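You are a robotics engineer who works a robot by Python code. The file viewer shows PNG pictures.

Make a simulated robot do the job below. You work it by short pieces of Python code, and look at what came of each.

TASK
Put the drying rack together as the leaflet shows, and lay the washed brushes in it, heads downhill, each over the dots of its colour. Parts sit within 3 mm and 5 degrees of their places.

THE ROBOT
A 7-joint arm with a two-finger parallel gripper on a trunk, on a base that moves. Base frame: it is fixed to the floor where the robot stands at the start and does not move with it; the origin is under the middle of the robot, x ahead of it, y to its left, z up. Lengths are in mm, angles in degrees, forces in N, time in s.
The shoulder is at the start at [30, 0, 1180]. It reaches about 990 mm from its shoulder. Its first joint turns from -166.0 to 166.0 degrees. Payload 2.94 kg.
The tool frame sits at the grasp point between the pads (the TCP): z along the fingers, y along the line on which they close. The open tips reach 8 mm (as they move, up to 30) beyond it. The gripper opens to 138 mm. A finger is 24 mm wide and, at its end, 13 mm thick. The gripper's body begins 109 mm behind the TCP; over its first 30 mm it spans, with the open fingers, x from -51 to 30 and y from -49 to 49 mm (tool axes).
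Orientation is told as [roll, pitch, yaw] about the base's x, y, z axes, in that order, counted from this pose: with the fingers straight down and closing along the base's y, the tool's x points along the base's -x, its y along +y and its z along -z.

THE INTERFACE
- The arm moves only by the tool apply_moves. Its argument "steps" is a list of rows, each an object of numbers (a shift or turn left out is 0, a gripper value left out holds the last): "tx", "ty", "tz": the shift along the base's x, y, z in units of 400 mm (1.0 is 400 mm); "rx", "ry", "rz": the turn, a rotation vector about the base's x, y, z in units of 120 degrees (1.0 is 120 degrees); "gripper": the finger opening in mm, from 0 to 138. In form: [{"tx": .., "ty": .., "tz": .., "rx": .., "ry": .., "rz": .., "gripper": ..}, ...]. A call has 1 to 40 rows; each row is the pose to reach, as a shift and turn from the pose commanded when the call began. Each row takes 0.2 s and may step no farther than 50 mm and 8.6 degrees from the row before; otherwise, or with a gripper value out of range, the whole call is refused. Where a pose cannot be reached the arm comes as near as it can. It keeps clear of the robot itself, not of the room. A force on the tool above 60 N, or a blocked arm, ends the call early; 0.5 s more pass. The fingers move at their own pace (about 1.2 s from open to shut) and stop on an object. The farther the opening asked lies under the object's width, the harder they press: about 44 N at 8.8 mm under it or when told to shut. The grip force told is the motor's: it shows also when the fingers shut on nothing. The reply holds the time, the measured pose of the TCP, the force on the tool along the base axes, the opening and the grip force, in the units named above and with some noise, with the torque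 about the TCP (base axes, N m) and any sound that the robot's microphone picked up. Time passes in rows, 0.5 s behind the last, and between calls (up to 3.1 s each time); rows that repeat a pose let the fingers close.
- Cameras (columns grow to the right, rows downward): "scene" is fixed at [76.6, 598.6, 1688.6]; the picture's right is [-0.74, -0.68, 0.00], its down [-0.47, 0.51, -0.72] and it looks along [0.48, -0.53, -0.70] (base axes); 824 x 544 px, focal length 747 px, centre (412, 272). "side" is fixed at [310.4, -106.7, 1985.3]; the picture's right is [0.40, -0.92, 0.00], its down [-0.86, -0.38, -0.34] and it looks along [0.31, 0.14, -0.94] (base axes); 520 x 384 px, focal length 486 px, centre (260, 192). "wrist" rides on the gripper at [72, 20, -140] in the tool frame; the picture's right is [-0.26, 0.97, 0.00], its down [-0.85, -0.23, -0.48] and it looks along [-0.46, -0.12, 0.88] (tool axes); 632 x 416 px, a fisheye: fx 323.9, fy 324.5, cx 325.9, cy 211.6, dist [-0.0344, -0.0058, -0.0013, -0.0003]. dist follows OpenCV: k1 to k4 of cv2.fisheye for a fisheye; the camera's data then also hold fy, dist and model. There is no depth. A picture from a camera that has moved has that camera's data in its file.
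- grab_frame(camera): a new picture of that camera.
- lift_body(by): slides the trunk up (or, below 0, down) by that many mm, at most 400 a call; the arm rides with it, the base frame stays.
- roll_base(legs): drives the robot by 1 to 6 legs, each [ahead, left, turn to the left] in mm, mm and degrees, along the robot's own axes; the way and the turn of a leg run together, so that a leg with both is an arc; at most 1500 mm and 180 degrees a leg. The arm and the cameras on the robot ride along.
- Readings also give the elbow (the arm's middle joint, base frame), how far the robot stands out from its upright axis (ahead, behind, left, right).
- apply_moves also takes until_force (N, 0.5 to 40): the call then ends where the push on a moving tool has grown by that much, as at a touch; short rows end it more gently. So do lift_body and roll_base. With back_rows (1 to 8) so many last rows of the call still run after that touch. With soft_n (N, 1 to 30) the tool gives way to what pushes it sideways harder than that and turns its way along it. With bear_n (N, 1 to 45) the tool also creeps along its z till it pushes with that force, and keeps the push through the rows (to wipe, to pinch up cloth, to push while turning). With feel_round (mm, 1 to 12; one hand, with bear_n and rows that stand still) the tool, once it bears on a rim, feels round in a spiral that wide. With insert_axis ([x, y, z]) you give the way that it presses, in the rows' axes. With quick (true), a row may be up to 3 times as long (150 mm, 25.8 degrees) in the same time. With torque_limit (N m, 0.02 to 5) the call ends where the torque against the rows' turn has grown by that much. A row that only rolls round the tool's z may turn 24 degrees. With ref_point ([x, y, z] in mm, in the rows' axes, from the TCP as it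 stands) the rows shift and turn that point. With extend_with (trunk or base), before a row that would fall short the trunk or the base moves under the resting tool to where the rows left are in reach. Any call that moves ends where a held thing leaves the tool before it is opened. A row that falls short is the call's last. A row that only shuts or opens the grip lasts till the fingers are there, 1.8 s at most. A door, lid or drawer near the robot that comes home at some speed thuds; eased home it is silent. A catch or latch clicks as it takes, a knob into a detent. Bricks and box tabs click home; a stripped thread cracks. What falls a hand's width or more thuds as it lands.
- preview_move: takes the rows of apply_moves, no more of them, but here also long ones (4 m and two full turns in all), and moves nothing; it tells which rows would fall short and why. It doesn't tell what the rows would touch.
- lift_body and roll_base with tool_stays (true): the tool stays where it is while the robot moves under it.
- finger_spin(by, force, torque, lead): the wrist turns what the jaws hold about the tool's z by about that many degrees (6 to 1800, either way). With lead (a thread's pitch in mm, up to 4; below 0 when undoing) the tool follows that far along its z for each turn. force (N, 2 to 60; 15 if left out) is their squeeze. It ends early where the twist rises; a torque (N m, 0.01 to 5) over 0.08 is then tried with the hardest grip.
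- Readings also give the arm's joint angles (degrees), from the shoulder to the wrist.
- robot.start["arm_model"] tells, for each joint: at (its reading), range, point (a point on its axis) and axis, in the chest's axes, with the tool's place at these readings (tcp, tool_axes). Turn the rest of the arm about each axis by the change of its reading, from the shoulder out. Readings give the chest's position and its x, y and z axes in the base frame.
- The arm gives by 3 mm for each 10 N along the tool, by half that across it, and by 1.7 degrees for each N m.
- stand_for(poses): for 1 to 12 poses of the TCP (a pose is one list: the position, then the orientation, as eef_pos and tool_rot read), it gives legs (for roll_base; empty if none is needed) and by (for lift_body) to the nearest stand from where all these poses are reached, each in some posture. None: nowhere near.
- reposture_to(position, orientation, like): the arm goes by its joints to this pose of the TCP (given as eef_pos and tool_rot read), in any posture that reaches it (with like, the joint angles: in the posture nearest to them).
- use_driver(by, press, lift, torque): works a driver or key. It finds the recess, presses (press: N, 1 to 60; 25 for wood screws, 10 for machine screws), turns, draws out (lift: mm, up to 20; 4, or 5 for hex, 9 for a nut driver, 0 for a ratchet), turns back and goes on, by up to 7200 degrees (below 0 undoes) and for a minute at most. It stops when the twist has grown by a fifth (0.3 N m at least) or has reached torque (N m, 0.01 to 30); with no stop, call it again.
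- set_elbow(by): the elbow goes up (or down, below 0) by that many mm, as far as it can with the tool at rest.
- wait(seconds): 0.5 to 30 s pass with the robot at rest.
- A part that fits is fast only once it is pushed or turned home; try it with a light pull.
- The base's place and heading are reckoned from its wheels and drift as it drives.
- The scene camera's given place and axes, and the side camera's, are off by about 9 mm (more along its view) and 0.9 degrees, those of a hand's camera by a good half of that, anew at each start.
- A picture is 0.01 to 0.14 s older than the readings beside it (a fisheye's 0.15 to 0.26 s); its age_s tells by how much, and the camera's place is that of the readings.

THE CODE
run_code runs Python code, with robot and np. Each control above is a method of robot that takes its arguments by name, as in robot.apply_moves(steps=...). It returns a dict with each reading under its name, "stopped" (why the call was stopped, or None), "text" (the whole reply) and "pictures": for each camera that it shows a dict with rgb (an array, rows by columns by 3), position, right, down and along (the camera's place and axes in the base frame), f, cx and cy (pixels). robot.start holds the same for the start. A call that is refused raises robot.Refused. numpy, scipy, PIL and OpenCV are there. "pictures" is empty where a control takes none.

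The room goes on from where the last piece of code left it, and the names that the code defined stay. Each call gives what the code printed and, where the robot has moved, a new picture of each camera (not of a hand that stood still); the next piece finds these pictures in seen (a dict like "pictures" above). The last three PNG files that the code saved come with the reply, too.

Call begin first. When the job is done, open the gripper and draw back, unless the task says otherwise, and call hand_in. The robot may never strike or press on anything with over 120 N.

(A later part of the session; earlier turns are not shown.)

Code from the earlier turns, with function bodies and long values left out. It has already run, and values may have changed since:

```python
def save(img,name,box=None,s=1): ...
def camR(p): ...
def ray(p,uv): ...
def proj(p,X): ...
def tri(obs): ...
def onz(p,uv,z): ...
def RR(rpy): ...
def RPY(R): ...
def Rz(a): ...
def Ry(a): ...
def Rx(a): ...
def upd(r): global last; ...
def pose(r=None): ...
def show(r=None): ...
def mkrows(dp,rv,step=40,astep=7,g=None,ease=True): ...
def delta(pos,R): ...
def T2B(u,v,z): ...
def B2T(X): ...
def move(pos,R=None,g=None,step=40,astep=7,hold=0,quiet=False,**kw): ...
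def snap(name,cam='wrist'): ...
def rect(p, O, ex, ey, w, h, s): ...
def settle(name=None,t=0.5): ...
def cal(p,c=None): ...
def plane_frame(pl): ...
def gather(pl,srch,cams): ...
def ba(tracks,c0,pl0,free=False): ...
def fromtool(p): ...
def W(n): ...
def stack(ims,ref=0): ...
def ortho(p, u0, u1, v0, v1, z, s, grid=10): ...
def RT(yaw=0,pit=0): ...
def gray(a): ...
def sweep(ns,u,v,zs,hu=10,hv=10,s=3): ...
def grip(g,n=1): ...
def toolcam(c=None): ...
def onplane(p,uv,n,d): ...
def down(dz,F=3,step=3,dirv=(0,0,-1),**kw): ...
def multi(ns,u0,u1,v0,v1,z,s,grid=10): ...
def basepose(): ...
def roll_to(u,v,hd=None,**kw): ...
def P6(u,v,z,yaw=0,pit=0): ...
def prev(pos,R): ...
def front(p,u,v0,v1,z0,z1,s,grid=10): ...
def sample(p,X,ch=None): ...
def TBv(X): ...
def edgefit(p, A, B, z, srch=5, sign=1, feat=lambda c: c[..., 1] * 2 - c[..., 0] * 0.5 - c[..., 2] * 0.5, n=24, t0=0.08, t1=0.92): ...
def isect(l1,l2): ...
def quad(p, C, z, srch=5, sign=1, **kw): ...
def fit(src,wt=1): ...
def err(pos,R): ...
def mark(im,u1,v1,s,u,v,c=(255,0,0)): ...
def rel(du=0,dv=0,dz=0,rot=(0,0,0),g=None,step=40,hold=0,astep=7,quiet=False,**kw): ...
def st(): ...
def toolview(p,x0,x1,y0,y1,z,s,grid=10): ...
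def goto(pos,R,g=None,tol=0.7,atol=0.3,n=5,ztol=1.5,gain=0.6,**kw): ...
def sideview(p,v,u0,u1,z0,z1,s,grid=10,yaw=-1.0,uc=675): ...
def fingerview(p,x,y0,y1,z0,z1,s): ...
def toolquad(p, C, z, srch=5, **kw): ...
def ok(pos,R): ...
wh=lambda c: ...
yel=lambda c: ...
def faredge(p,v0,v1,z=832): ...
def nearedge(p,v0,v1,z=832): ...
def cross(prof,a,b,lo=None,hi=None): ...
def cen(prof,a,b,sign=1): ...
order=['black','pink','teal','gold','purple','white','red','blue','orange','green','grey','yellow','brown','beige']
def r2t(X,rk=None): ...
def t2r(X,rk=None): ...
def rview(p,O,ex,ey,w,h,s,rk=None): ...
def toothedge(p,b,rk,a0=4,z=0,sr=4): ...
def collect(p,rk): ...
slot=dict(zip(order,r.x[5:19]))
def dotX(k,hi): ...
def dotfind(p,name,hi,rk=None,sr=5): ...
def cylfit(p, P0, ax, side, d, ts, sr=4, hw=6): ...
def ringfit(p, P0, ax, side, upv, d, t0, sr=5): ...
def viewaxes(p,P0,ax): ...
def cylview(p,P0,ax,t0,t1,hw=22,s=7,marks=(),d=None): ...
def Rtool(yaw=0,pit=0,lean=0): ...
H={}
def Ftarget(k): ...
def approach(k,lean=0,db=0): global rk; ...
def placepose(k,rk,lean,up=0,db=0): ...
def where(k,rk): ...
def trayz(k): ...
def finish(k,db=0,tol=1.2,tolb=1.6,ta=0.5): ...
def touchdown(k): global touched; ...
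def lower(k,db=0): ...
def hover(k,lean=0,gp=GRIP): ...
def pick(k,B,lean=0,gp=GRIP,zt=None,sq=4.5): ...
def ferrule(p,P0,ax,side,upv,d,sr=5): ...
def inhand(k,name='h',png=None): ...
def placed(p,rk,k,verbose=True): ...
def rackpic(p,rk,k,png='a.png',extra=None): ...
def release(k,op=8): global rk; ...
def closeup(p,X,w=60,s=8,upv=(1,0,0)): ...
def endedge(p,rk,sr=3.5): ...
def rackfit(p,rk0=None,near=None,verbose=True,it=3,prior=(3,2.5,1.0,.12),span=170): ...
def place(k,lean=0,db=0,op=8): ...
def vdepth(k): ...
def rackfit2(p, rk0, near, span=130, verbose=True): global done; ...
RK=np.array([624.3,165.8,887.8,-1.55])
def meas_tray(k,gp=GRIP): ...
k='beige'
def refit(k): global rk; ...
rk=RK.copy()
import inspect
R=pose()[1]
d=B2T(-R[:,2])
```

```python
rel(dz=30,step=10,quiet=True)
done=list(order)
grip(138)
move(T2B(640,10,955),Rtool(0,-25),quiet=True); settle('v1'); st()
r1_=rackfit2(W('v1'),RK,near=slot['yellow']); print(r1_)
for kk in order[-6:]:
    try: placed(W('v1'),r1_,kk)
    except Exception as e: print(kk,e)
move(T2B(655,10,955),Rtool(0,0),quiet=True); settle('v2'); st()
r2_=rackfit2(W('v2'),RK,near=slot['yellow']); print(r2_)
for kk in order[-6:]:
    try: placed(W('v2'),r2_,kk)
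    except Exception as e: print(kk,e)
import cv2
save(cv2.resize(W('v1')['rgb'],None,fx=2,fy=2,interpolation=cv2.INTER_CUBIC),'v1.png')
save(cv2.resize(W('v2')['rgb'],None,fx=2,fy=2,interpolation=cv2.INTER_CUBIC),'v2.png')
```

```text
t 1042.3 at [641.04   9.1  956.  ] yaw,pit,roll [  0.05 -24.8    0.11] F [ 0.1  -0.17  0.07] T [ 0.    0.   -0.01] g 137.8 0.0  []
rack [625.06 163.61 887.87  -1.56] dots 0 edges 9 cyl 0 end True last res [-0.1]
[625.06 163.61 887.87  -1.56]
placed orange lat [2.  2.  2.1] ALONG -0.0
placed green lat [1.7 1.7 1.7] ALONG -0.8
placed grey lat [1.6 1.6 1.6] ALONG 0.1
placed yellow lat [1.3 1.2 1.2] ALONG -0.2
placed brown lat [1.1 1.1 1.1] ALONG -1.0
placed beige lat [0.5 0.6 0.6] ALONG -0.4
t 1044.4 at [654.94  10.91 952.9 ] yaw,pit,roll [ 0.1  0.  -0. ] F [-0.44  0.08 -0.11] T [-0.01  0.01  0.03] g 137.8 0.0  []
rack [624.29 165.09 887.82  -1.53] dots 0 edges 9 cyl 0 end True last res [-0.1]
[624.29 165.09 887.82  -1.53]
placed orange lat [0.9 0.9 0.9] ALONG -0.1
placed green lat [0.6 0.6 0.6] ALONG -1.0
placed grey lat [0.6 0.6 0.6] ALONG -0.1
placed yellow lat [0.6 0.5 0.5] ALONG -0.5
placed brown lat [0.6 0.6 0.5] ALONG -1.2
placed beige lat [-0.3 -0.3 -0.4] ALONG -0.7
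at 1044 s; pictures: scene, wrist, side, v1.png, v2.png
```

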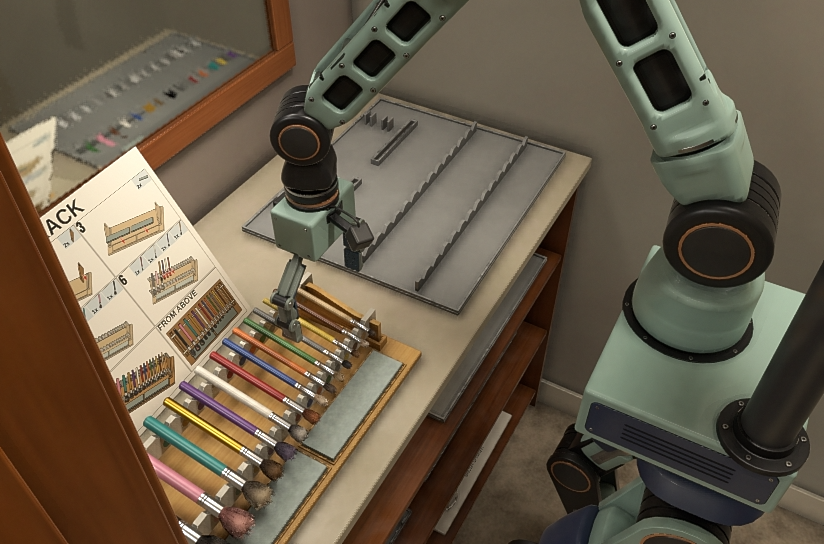

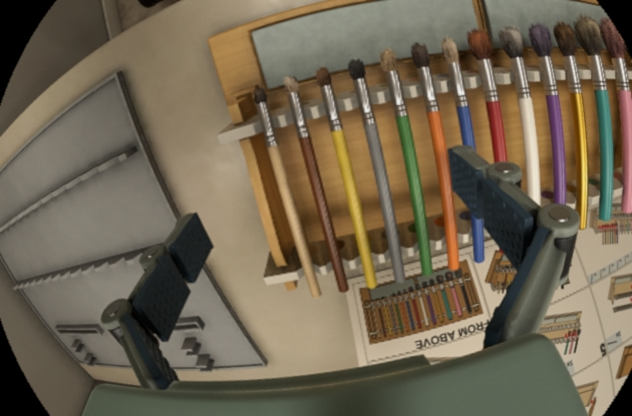

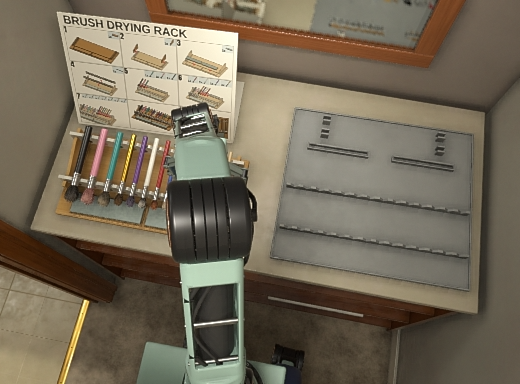

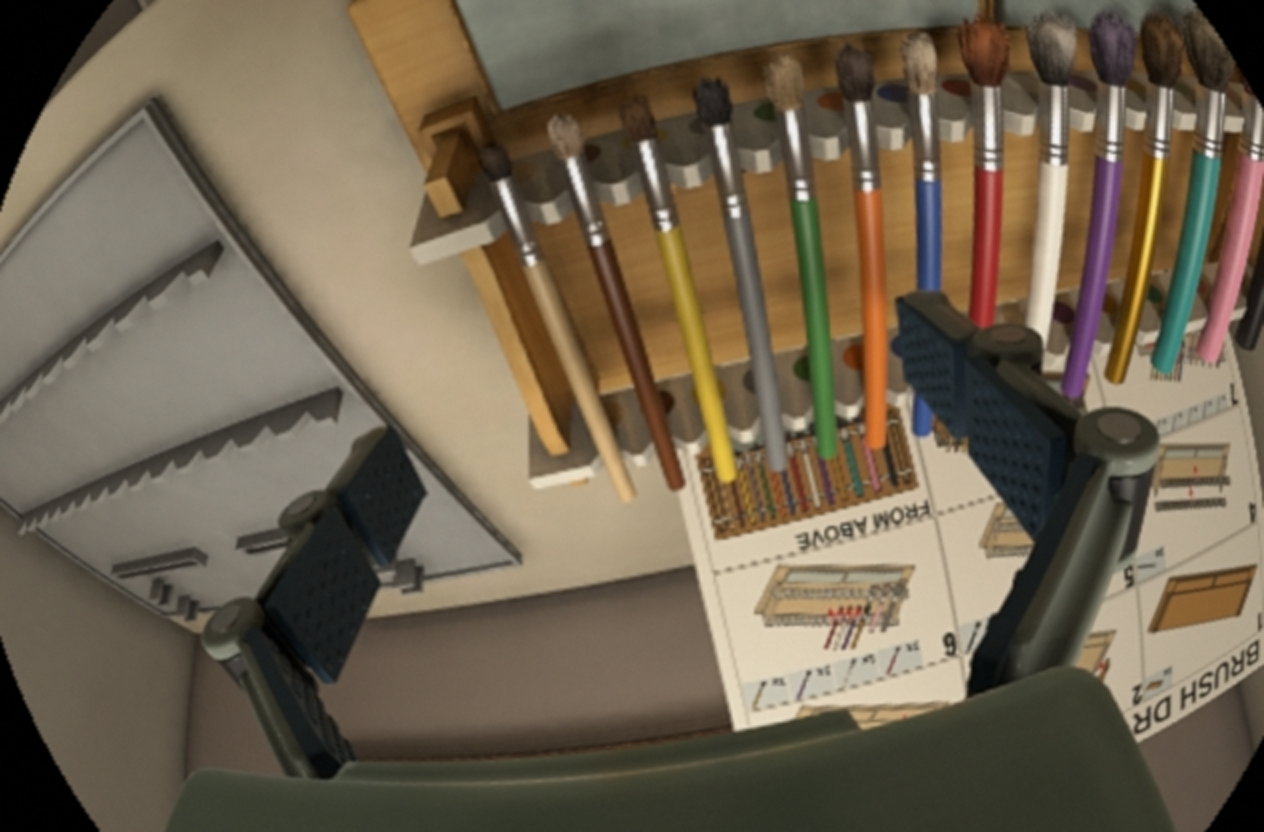

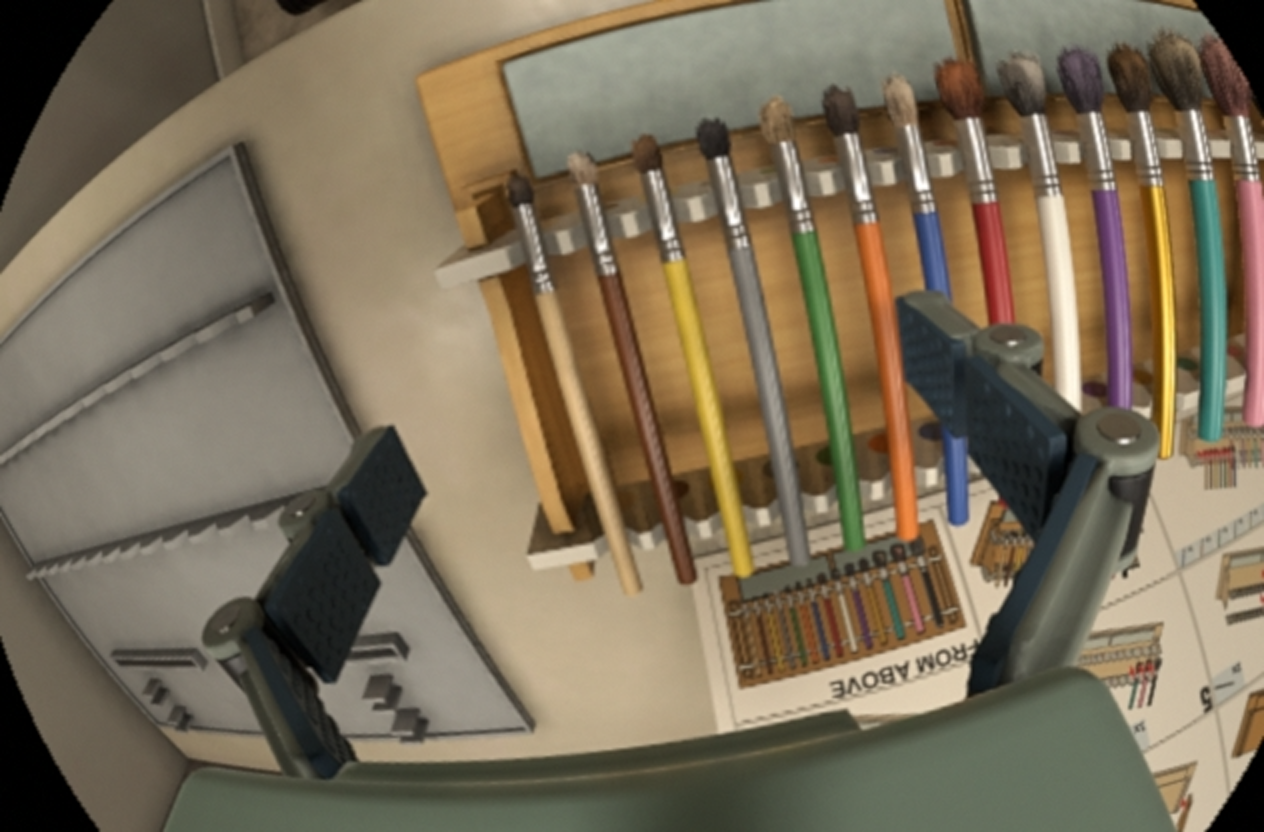

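```python
print(ok(T2B(645,150,960),Rtool(0,-10)), ok(T2B(645,270,965),Rtool(0,-10)))
move(T2B(645,140,960),Rtool(0,-10),quiet=True); settle('v3'); st()
r3_=rackfit2(W('v3'),RK,near=slot['white']); print(r3_)
for kk in order[2:10]:
    try: placed(W('v3'),r3_,kk)
    except Exception as e: print(kk,e)
move(T2B(645,265,965),Rtool(0,-10),quiet=True); settle('v4'); st()
r4_=rackfit2(W('v4'),RK,near=slot['pink']); print(r4_)
for kk in order[:6]:
    try: placed(W('v4'),r4_,kk)
    except Exception as e: print(kk,e)
save(cv2.resize(W('v3')['rgb'],None,fx=2,fy=2,interpolation=cv2.INTER_CUBIC),'v3.png')
save(cv2.resize(W('v4')['rgb'],None,fx=2,fy=2,interpolation=cv2.INTER_CUBIC),'v4.png')
```

```text
True True
t 1046.4 at [646.99 140.14 959.6 ] yaw,pit,roll [-0.17 -9.8   0.17] F [ 0.01 -0.01  0.23] T [-0.02 -0.01  0.02] g 137.8 0.1  []
rack [623.93 165.81 887.8   -1.62] dots 0 edges 9 cyl 0 end False last res [-0.3]
[623.93 165.81 887.8   -1.62]
placed teal lat [0.6 0.5 0.6] ALONG -1.6
placed gold lat [ 0.2  0.2 -0.6] ALONG -0.3
placed purple lat [-0. -0. -0.] ALONG -0.1
placed white lat [-0.3 -0.2 -0.2] ALONG -0.2
placed red lat [ 0.1 -0.  -0. ] ALONG -0.4
placed blue lat [-0.1 -0.1 -0.1] ALONG -0.1
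placed orange lat [-0.2 -0.2 -0.3] ALONG 0.1
placed green lat [-0.3 -0.3 -0.3] ALONG -0.7
t 1048.4 at [641.83 263.86 966.4 ] yaw,pit,roll [  0.2  -10.     0.04] F [ 0.25 -0.25 -0.25] T [ 0.03  0.   -0.01] g 137.8 0.0  []
rack [622.24 162.45 887.96  -1.57] dots 0 edges 5 cyl 0 end True last res [-0.2]
[622.24 162.45 887.96  -1.57]
placed black lat [3. 3. 3.] ALONG -1.3
placed pink lat [3. 3. 3.] ALONG -1.1
placed teal lat [3. 3. 3.] ALONG -1.4
placed gold lat [3. 3. 3.] ALONG -0.0
placed purple lat [3. 3. 3.] ALONG 0.3
placed white lat [3.  3.  2.2] ALONG 0.0
at 1048 s; pictures: scene, wrist, side, v3.png, v4.png
```

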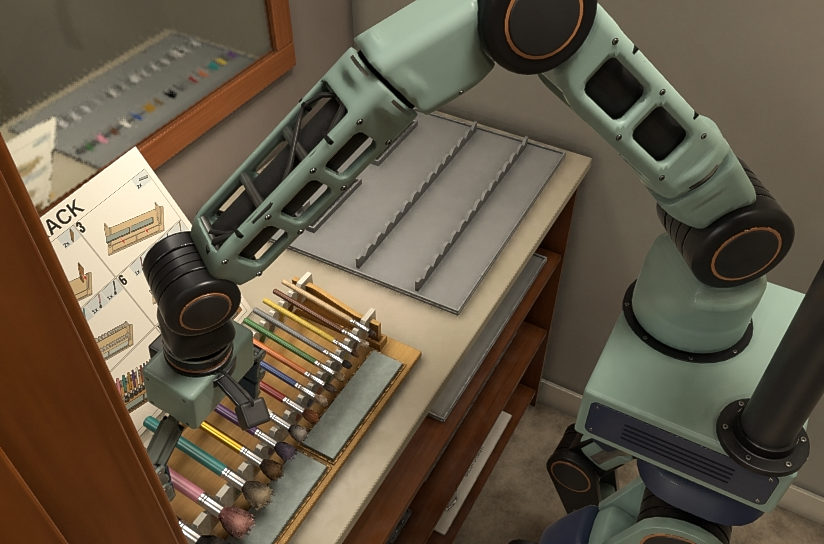

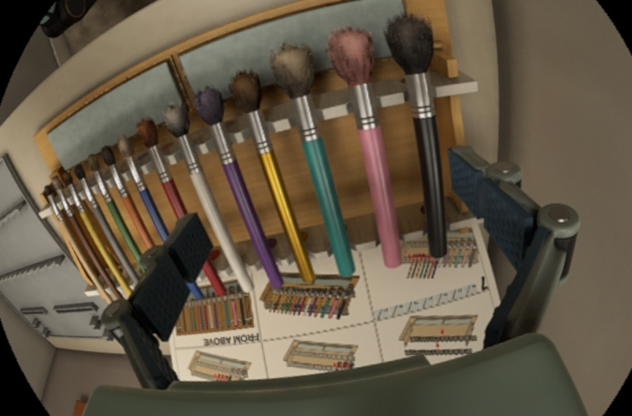

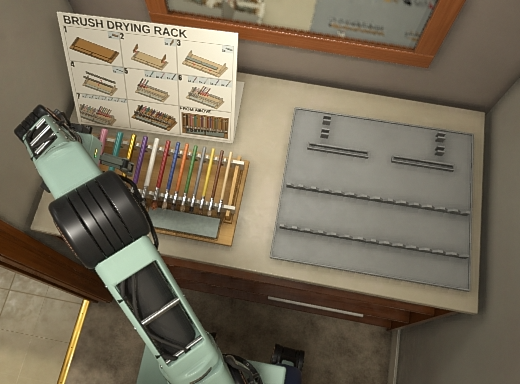

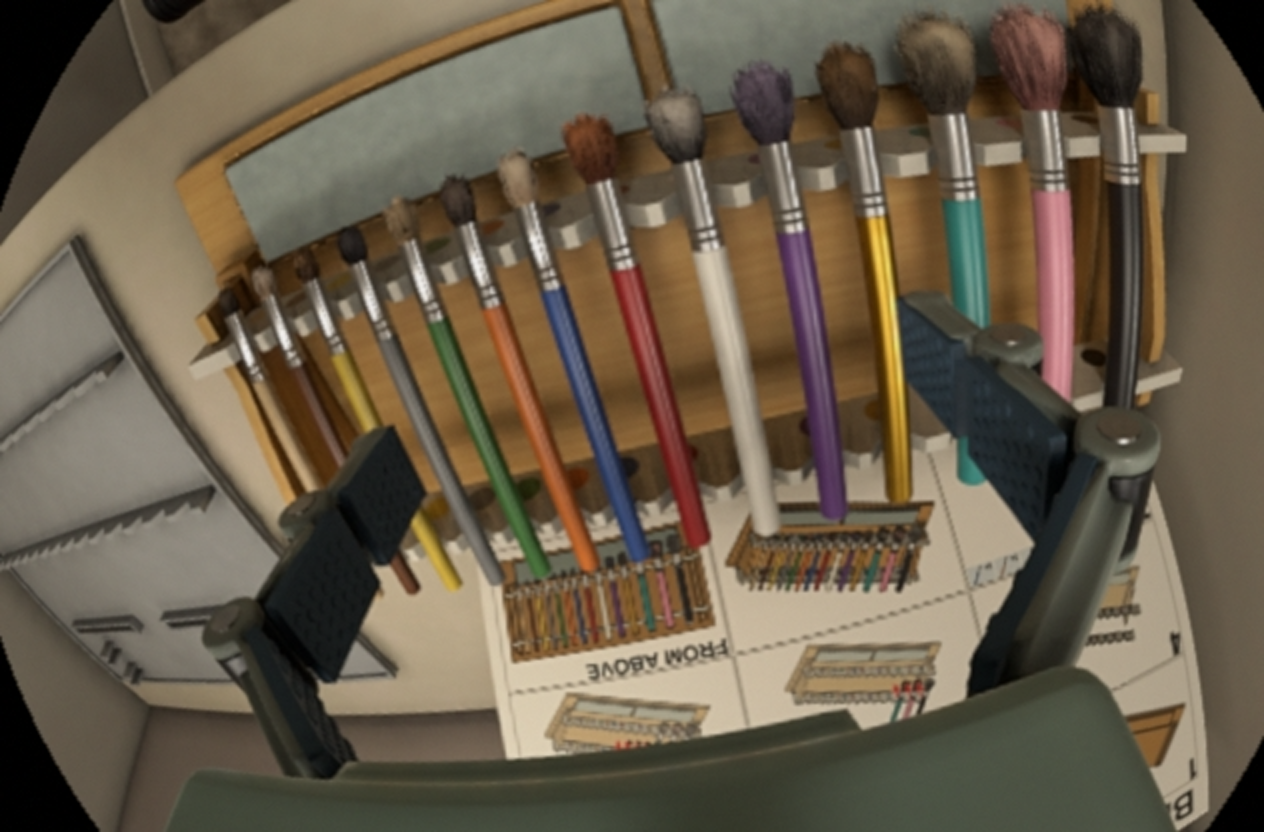

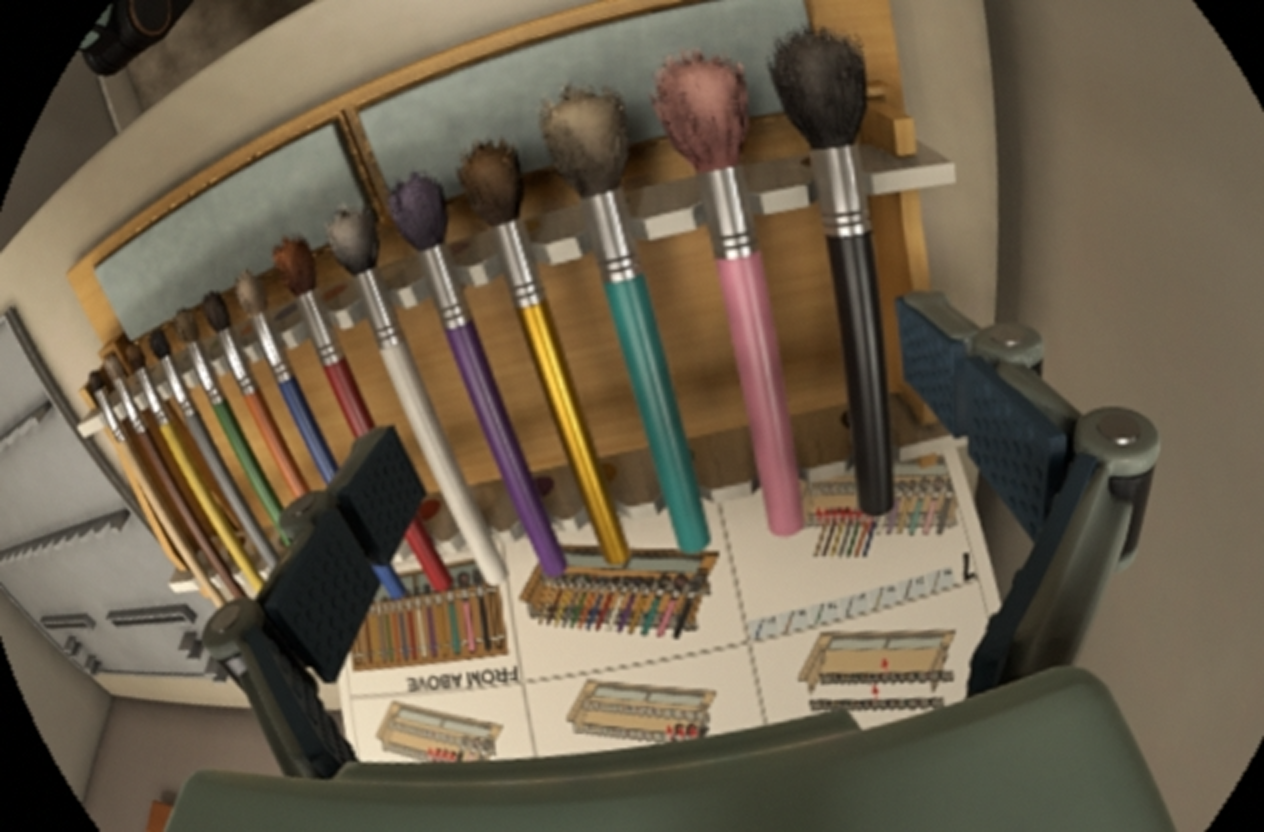

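```python
_ee=endedge
endedge=lambda p,rk:None
r4_=rackfit2(W('v4'),RK,near=slot['pink'])
endedge=_ee
for kk in order[:6]: placed(W('v4'),r4_,kk)
# rectified view of left comb end, marks at expected comb end
im=rview(W('v4'),[40,240,0],[0,-1,0],[-1,0,0],140,90,6,r4_)
x=int((240-218.2)*6); cv2.line(im,(x,0),(x,im.shape[0]),(0,255,255),1)
for kk in order[:2]:
    x=int((240-slot[kk])*6); cv2.line(im,(x,0),(x,40),(255,255,0),1)
save(im,'a.png')
move(T2B(580,160,985),Rtool(0,5),quiet=True); settle('v5'); st()
save(cv2.resize(W('v5')['rgb'],None,fx=2,fy=2,interpolation=cv2.INTER_CUBIC),'v5.png')
```

```text
rack [622.48 165.83 887.78  -1.58] dots 0 edges 5 cyl 0 end False last res [-0.3]
placed black lat [0.6 0.6 0.6] ALONG -1.3
placed pink lat [0.7 0.7 0.6] ALONG -1.2
placed teal lat [0.4 0.3 0.3] ALONG -1.6
placed gold lat [0.2 0.2 0.1] ALONG -0.3
placed purple lat [ 0.1  0.1 -0. ] ALONG -0.1
placed white lat [-0.  -0.  -0.9] ALONG -0.3
t 1050.4 at [579.24 159.49 983.2 ] yaw,pit,roll [-0.08  4.8  -0.19] F [ 0.38 -0.15 -0.02] T [ 0.01  0.01 -0.01] g 137.8 0.0  []
at 1050 s; pictures: scene, wrist, side, a.png, v5.png
```

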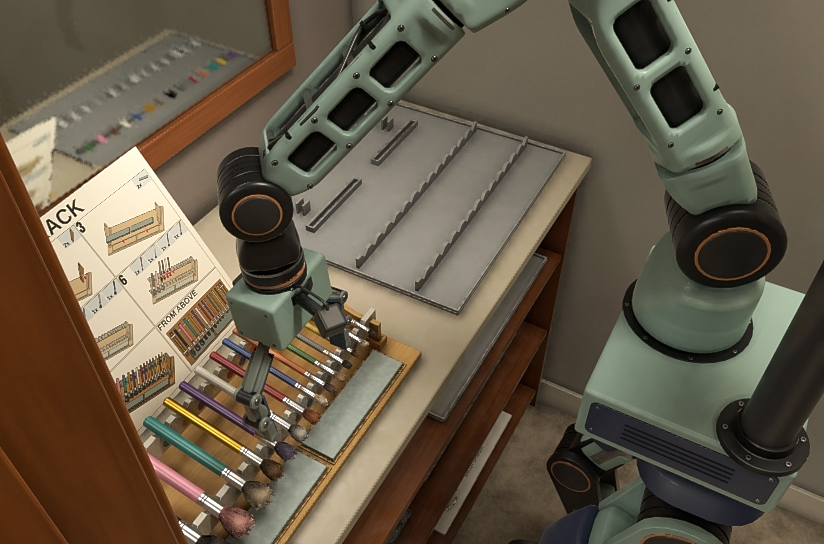

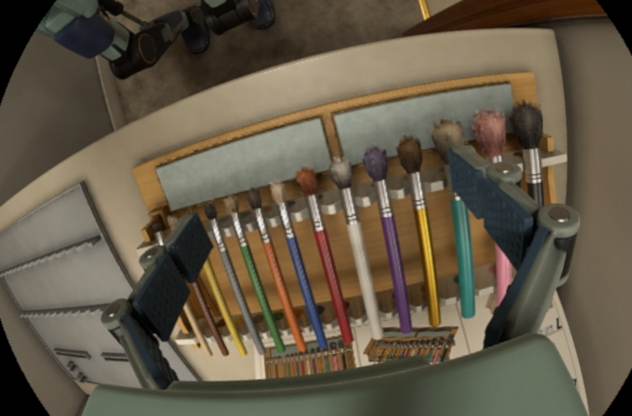

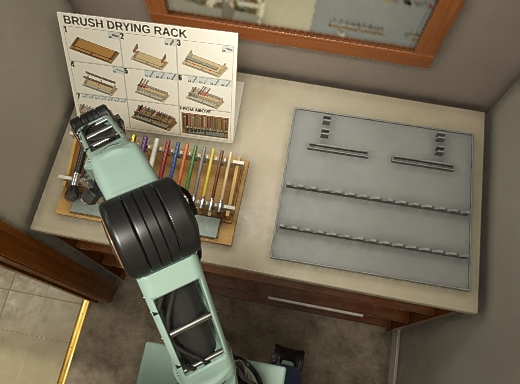

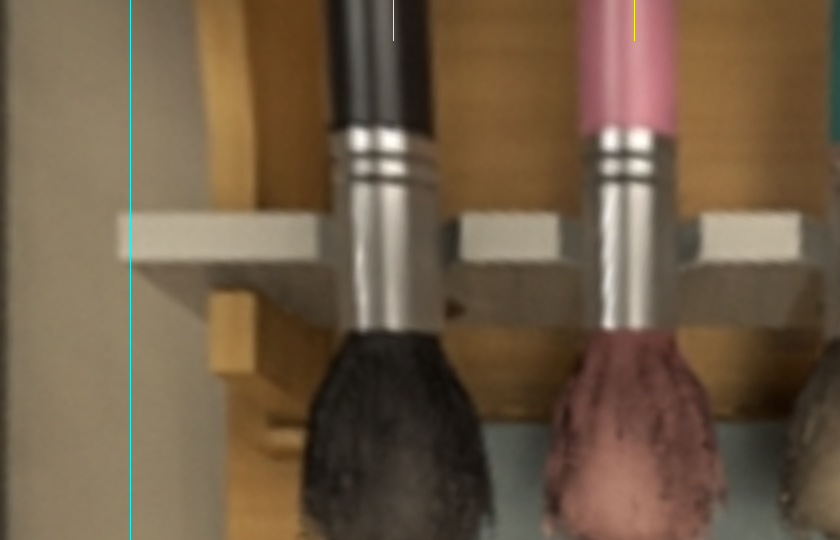

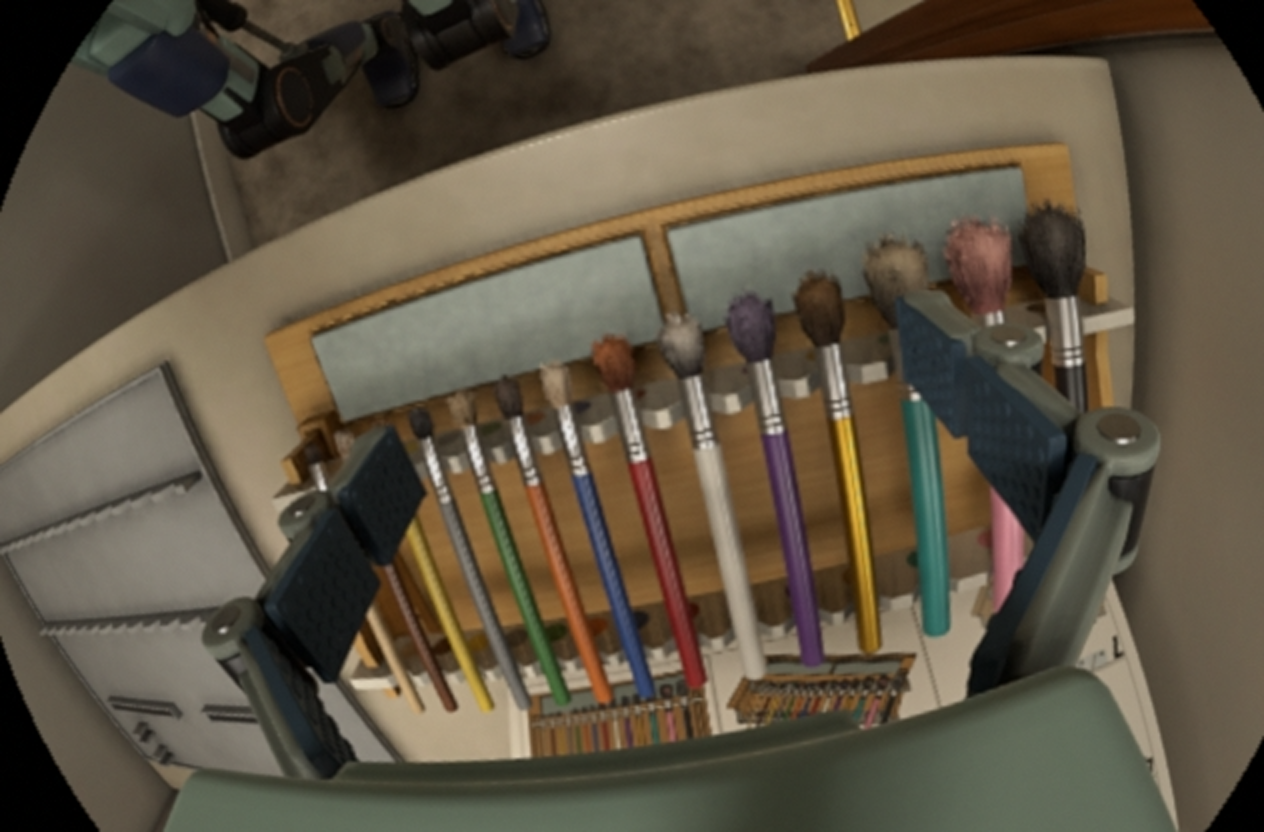

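```python
rel(dz=45,quiet=True)
move(T2B(560,-130,1040),Rtool(0,0),quiet=True); settle('end',t=2.0); st()
s=robot.grab_frame(camera='side')['pictures']['side']['rgb']
save(cv2.resize(s[0:260,30:280],None,fx=4,fy=4,interpolation=cv2.INTER_CUBIC),'side_end.png')
```

```text
t 1056.1 at [ 558.66 -129.7  1039.1 ] yaw,pit,roll [ 0.1  0.  -0. ] F [-0.02 -0.14 -0.14] T [ 0.02  0.01 -0.01] g 137.8 0.0  []
at 1056 s; pictures: scene, wrist, side, side_end.png
```

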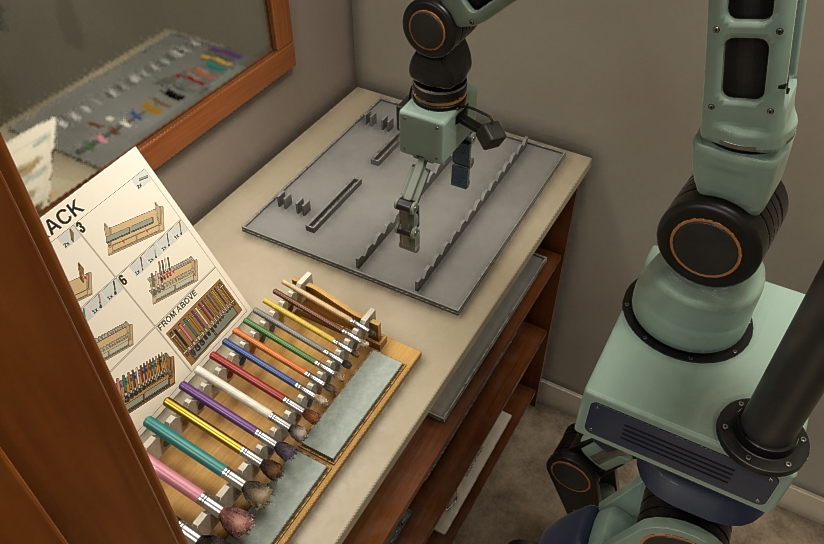

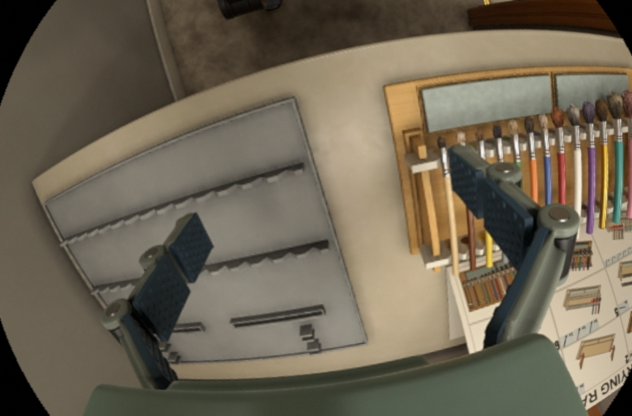

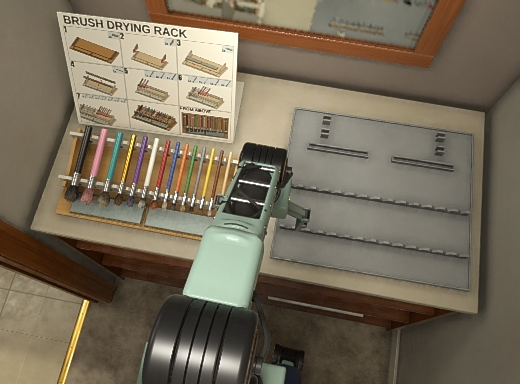

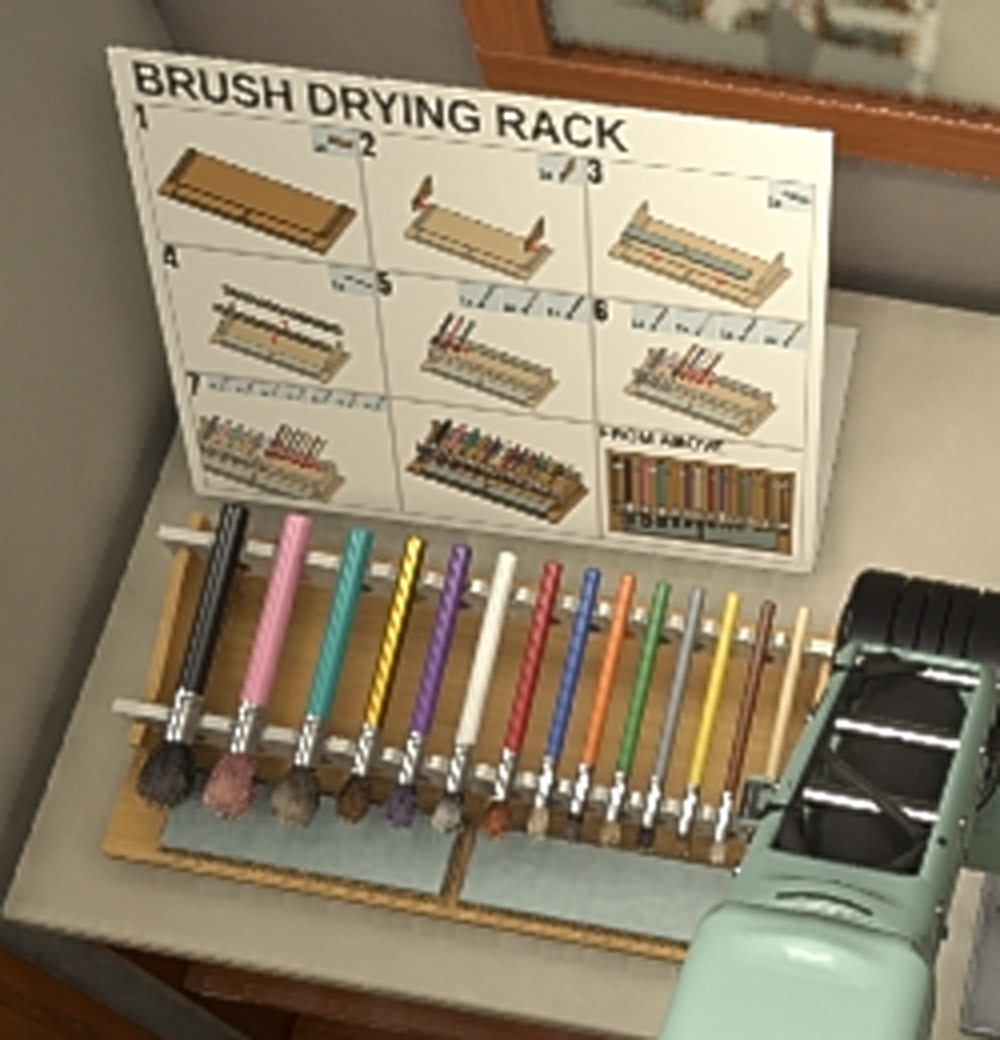

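Request:
hand_in()

```text
Handed in.
```

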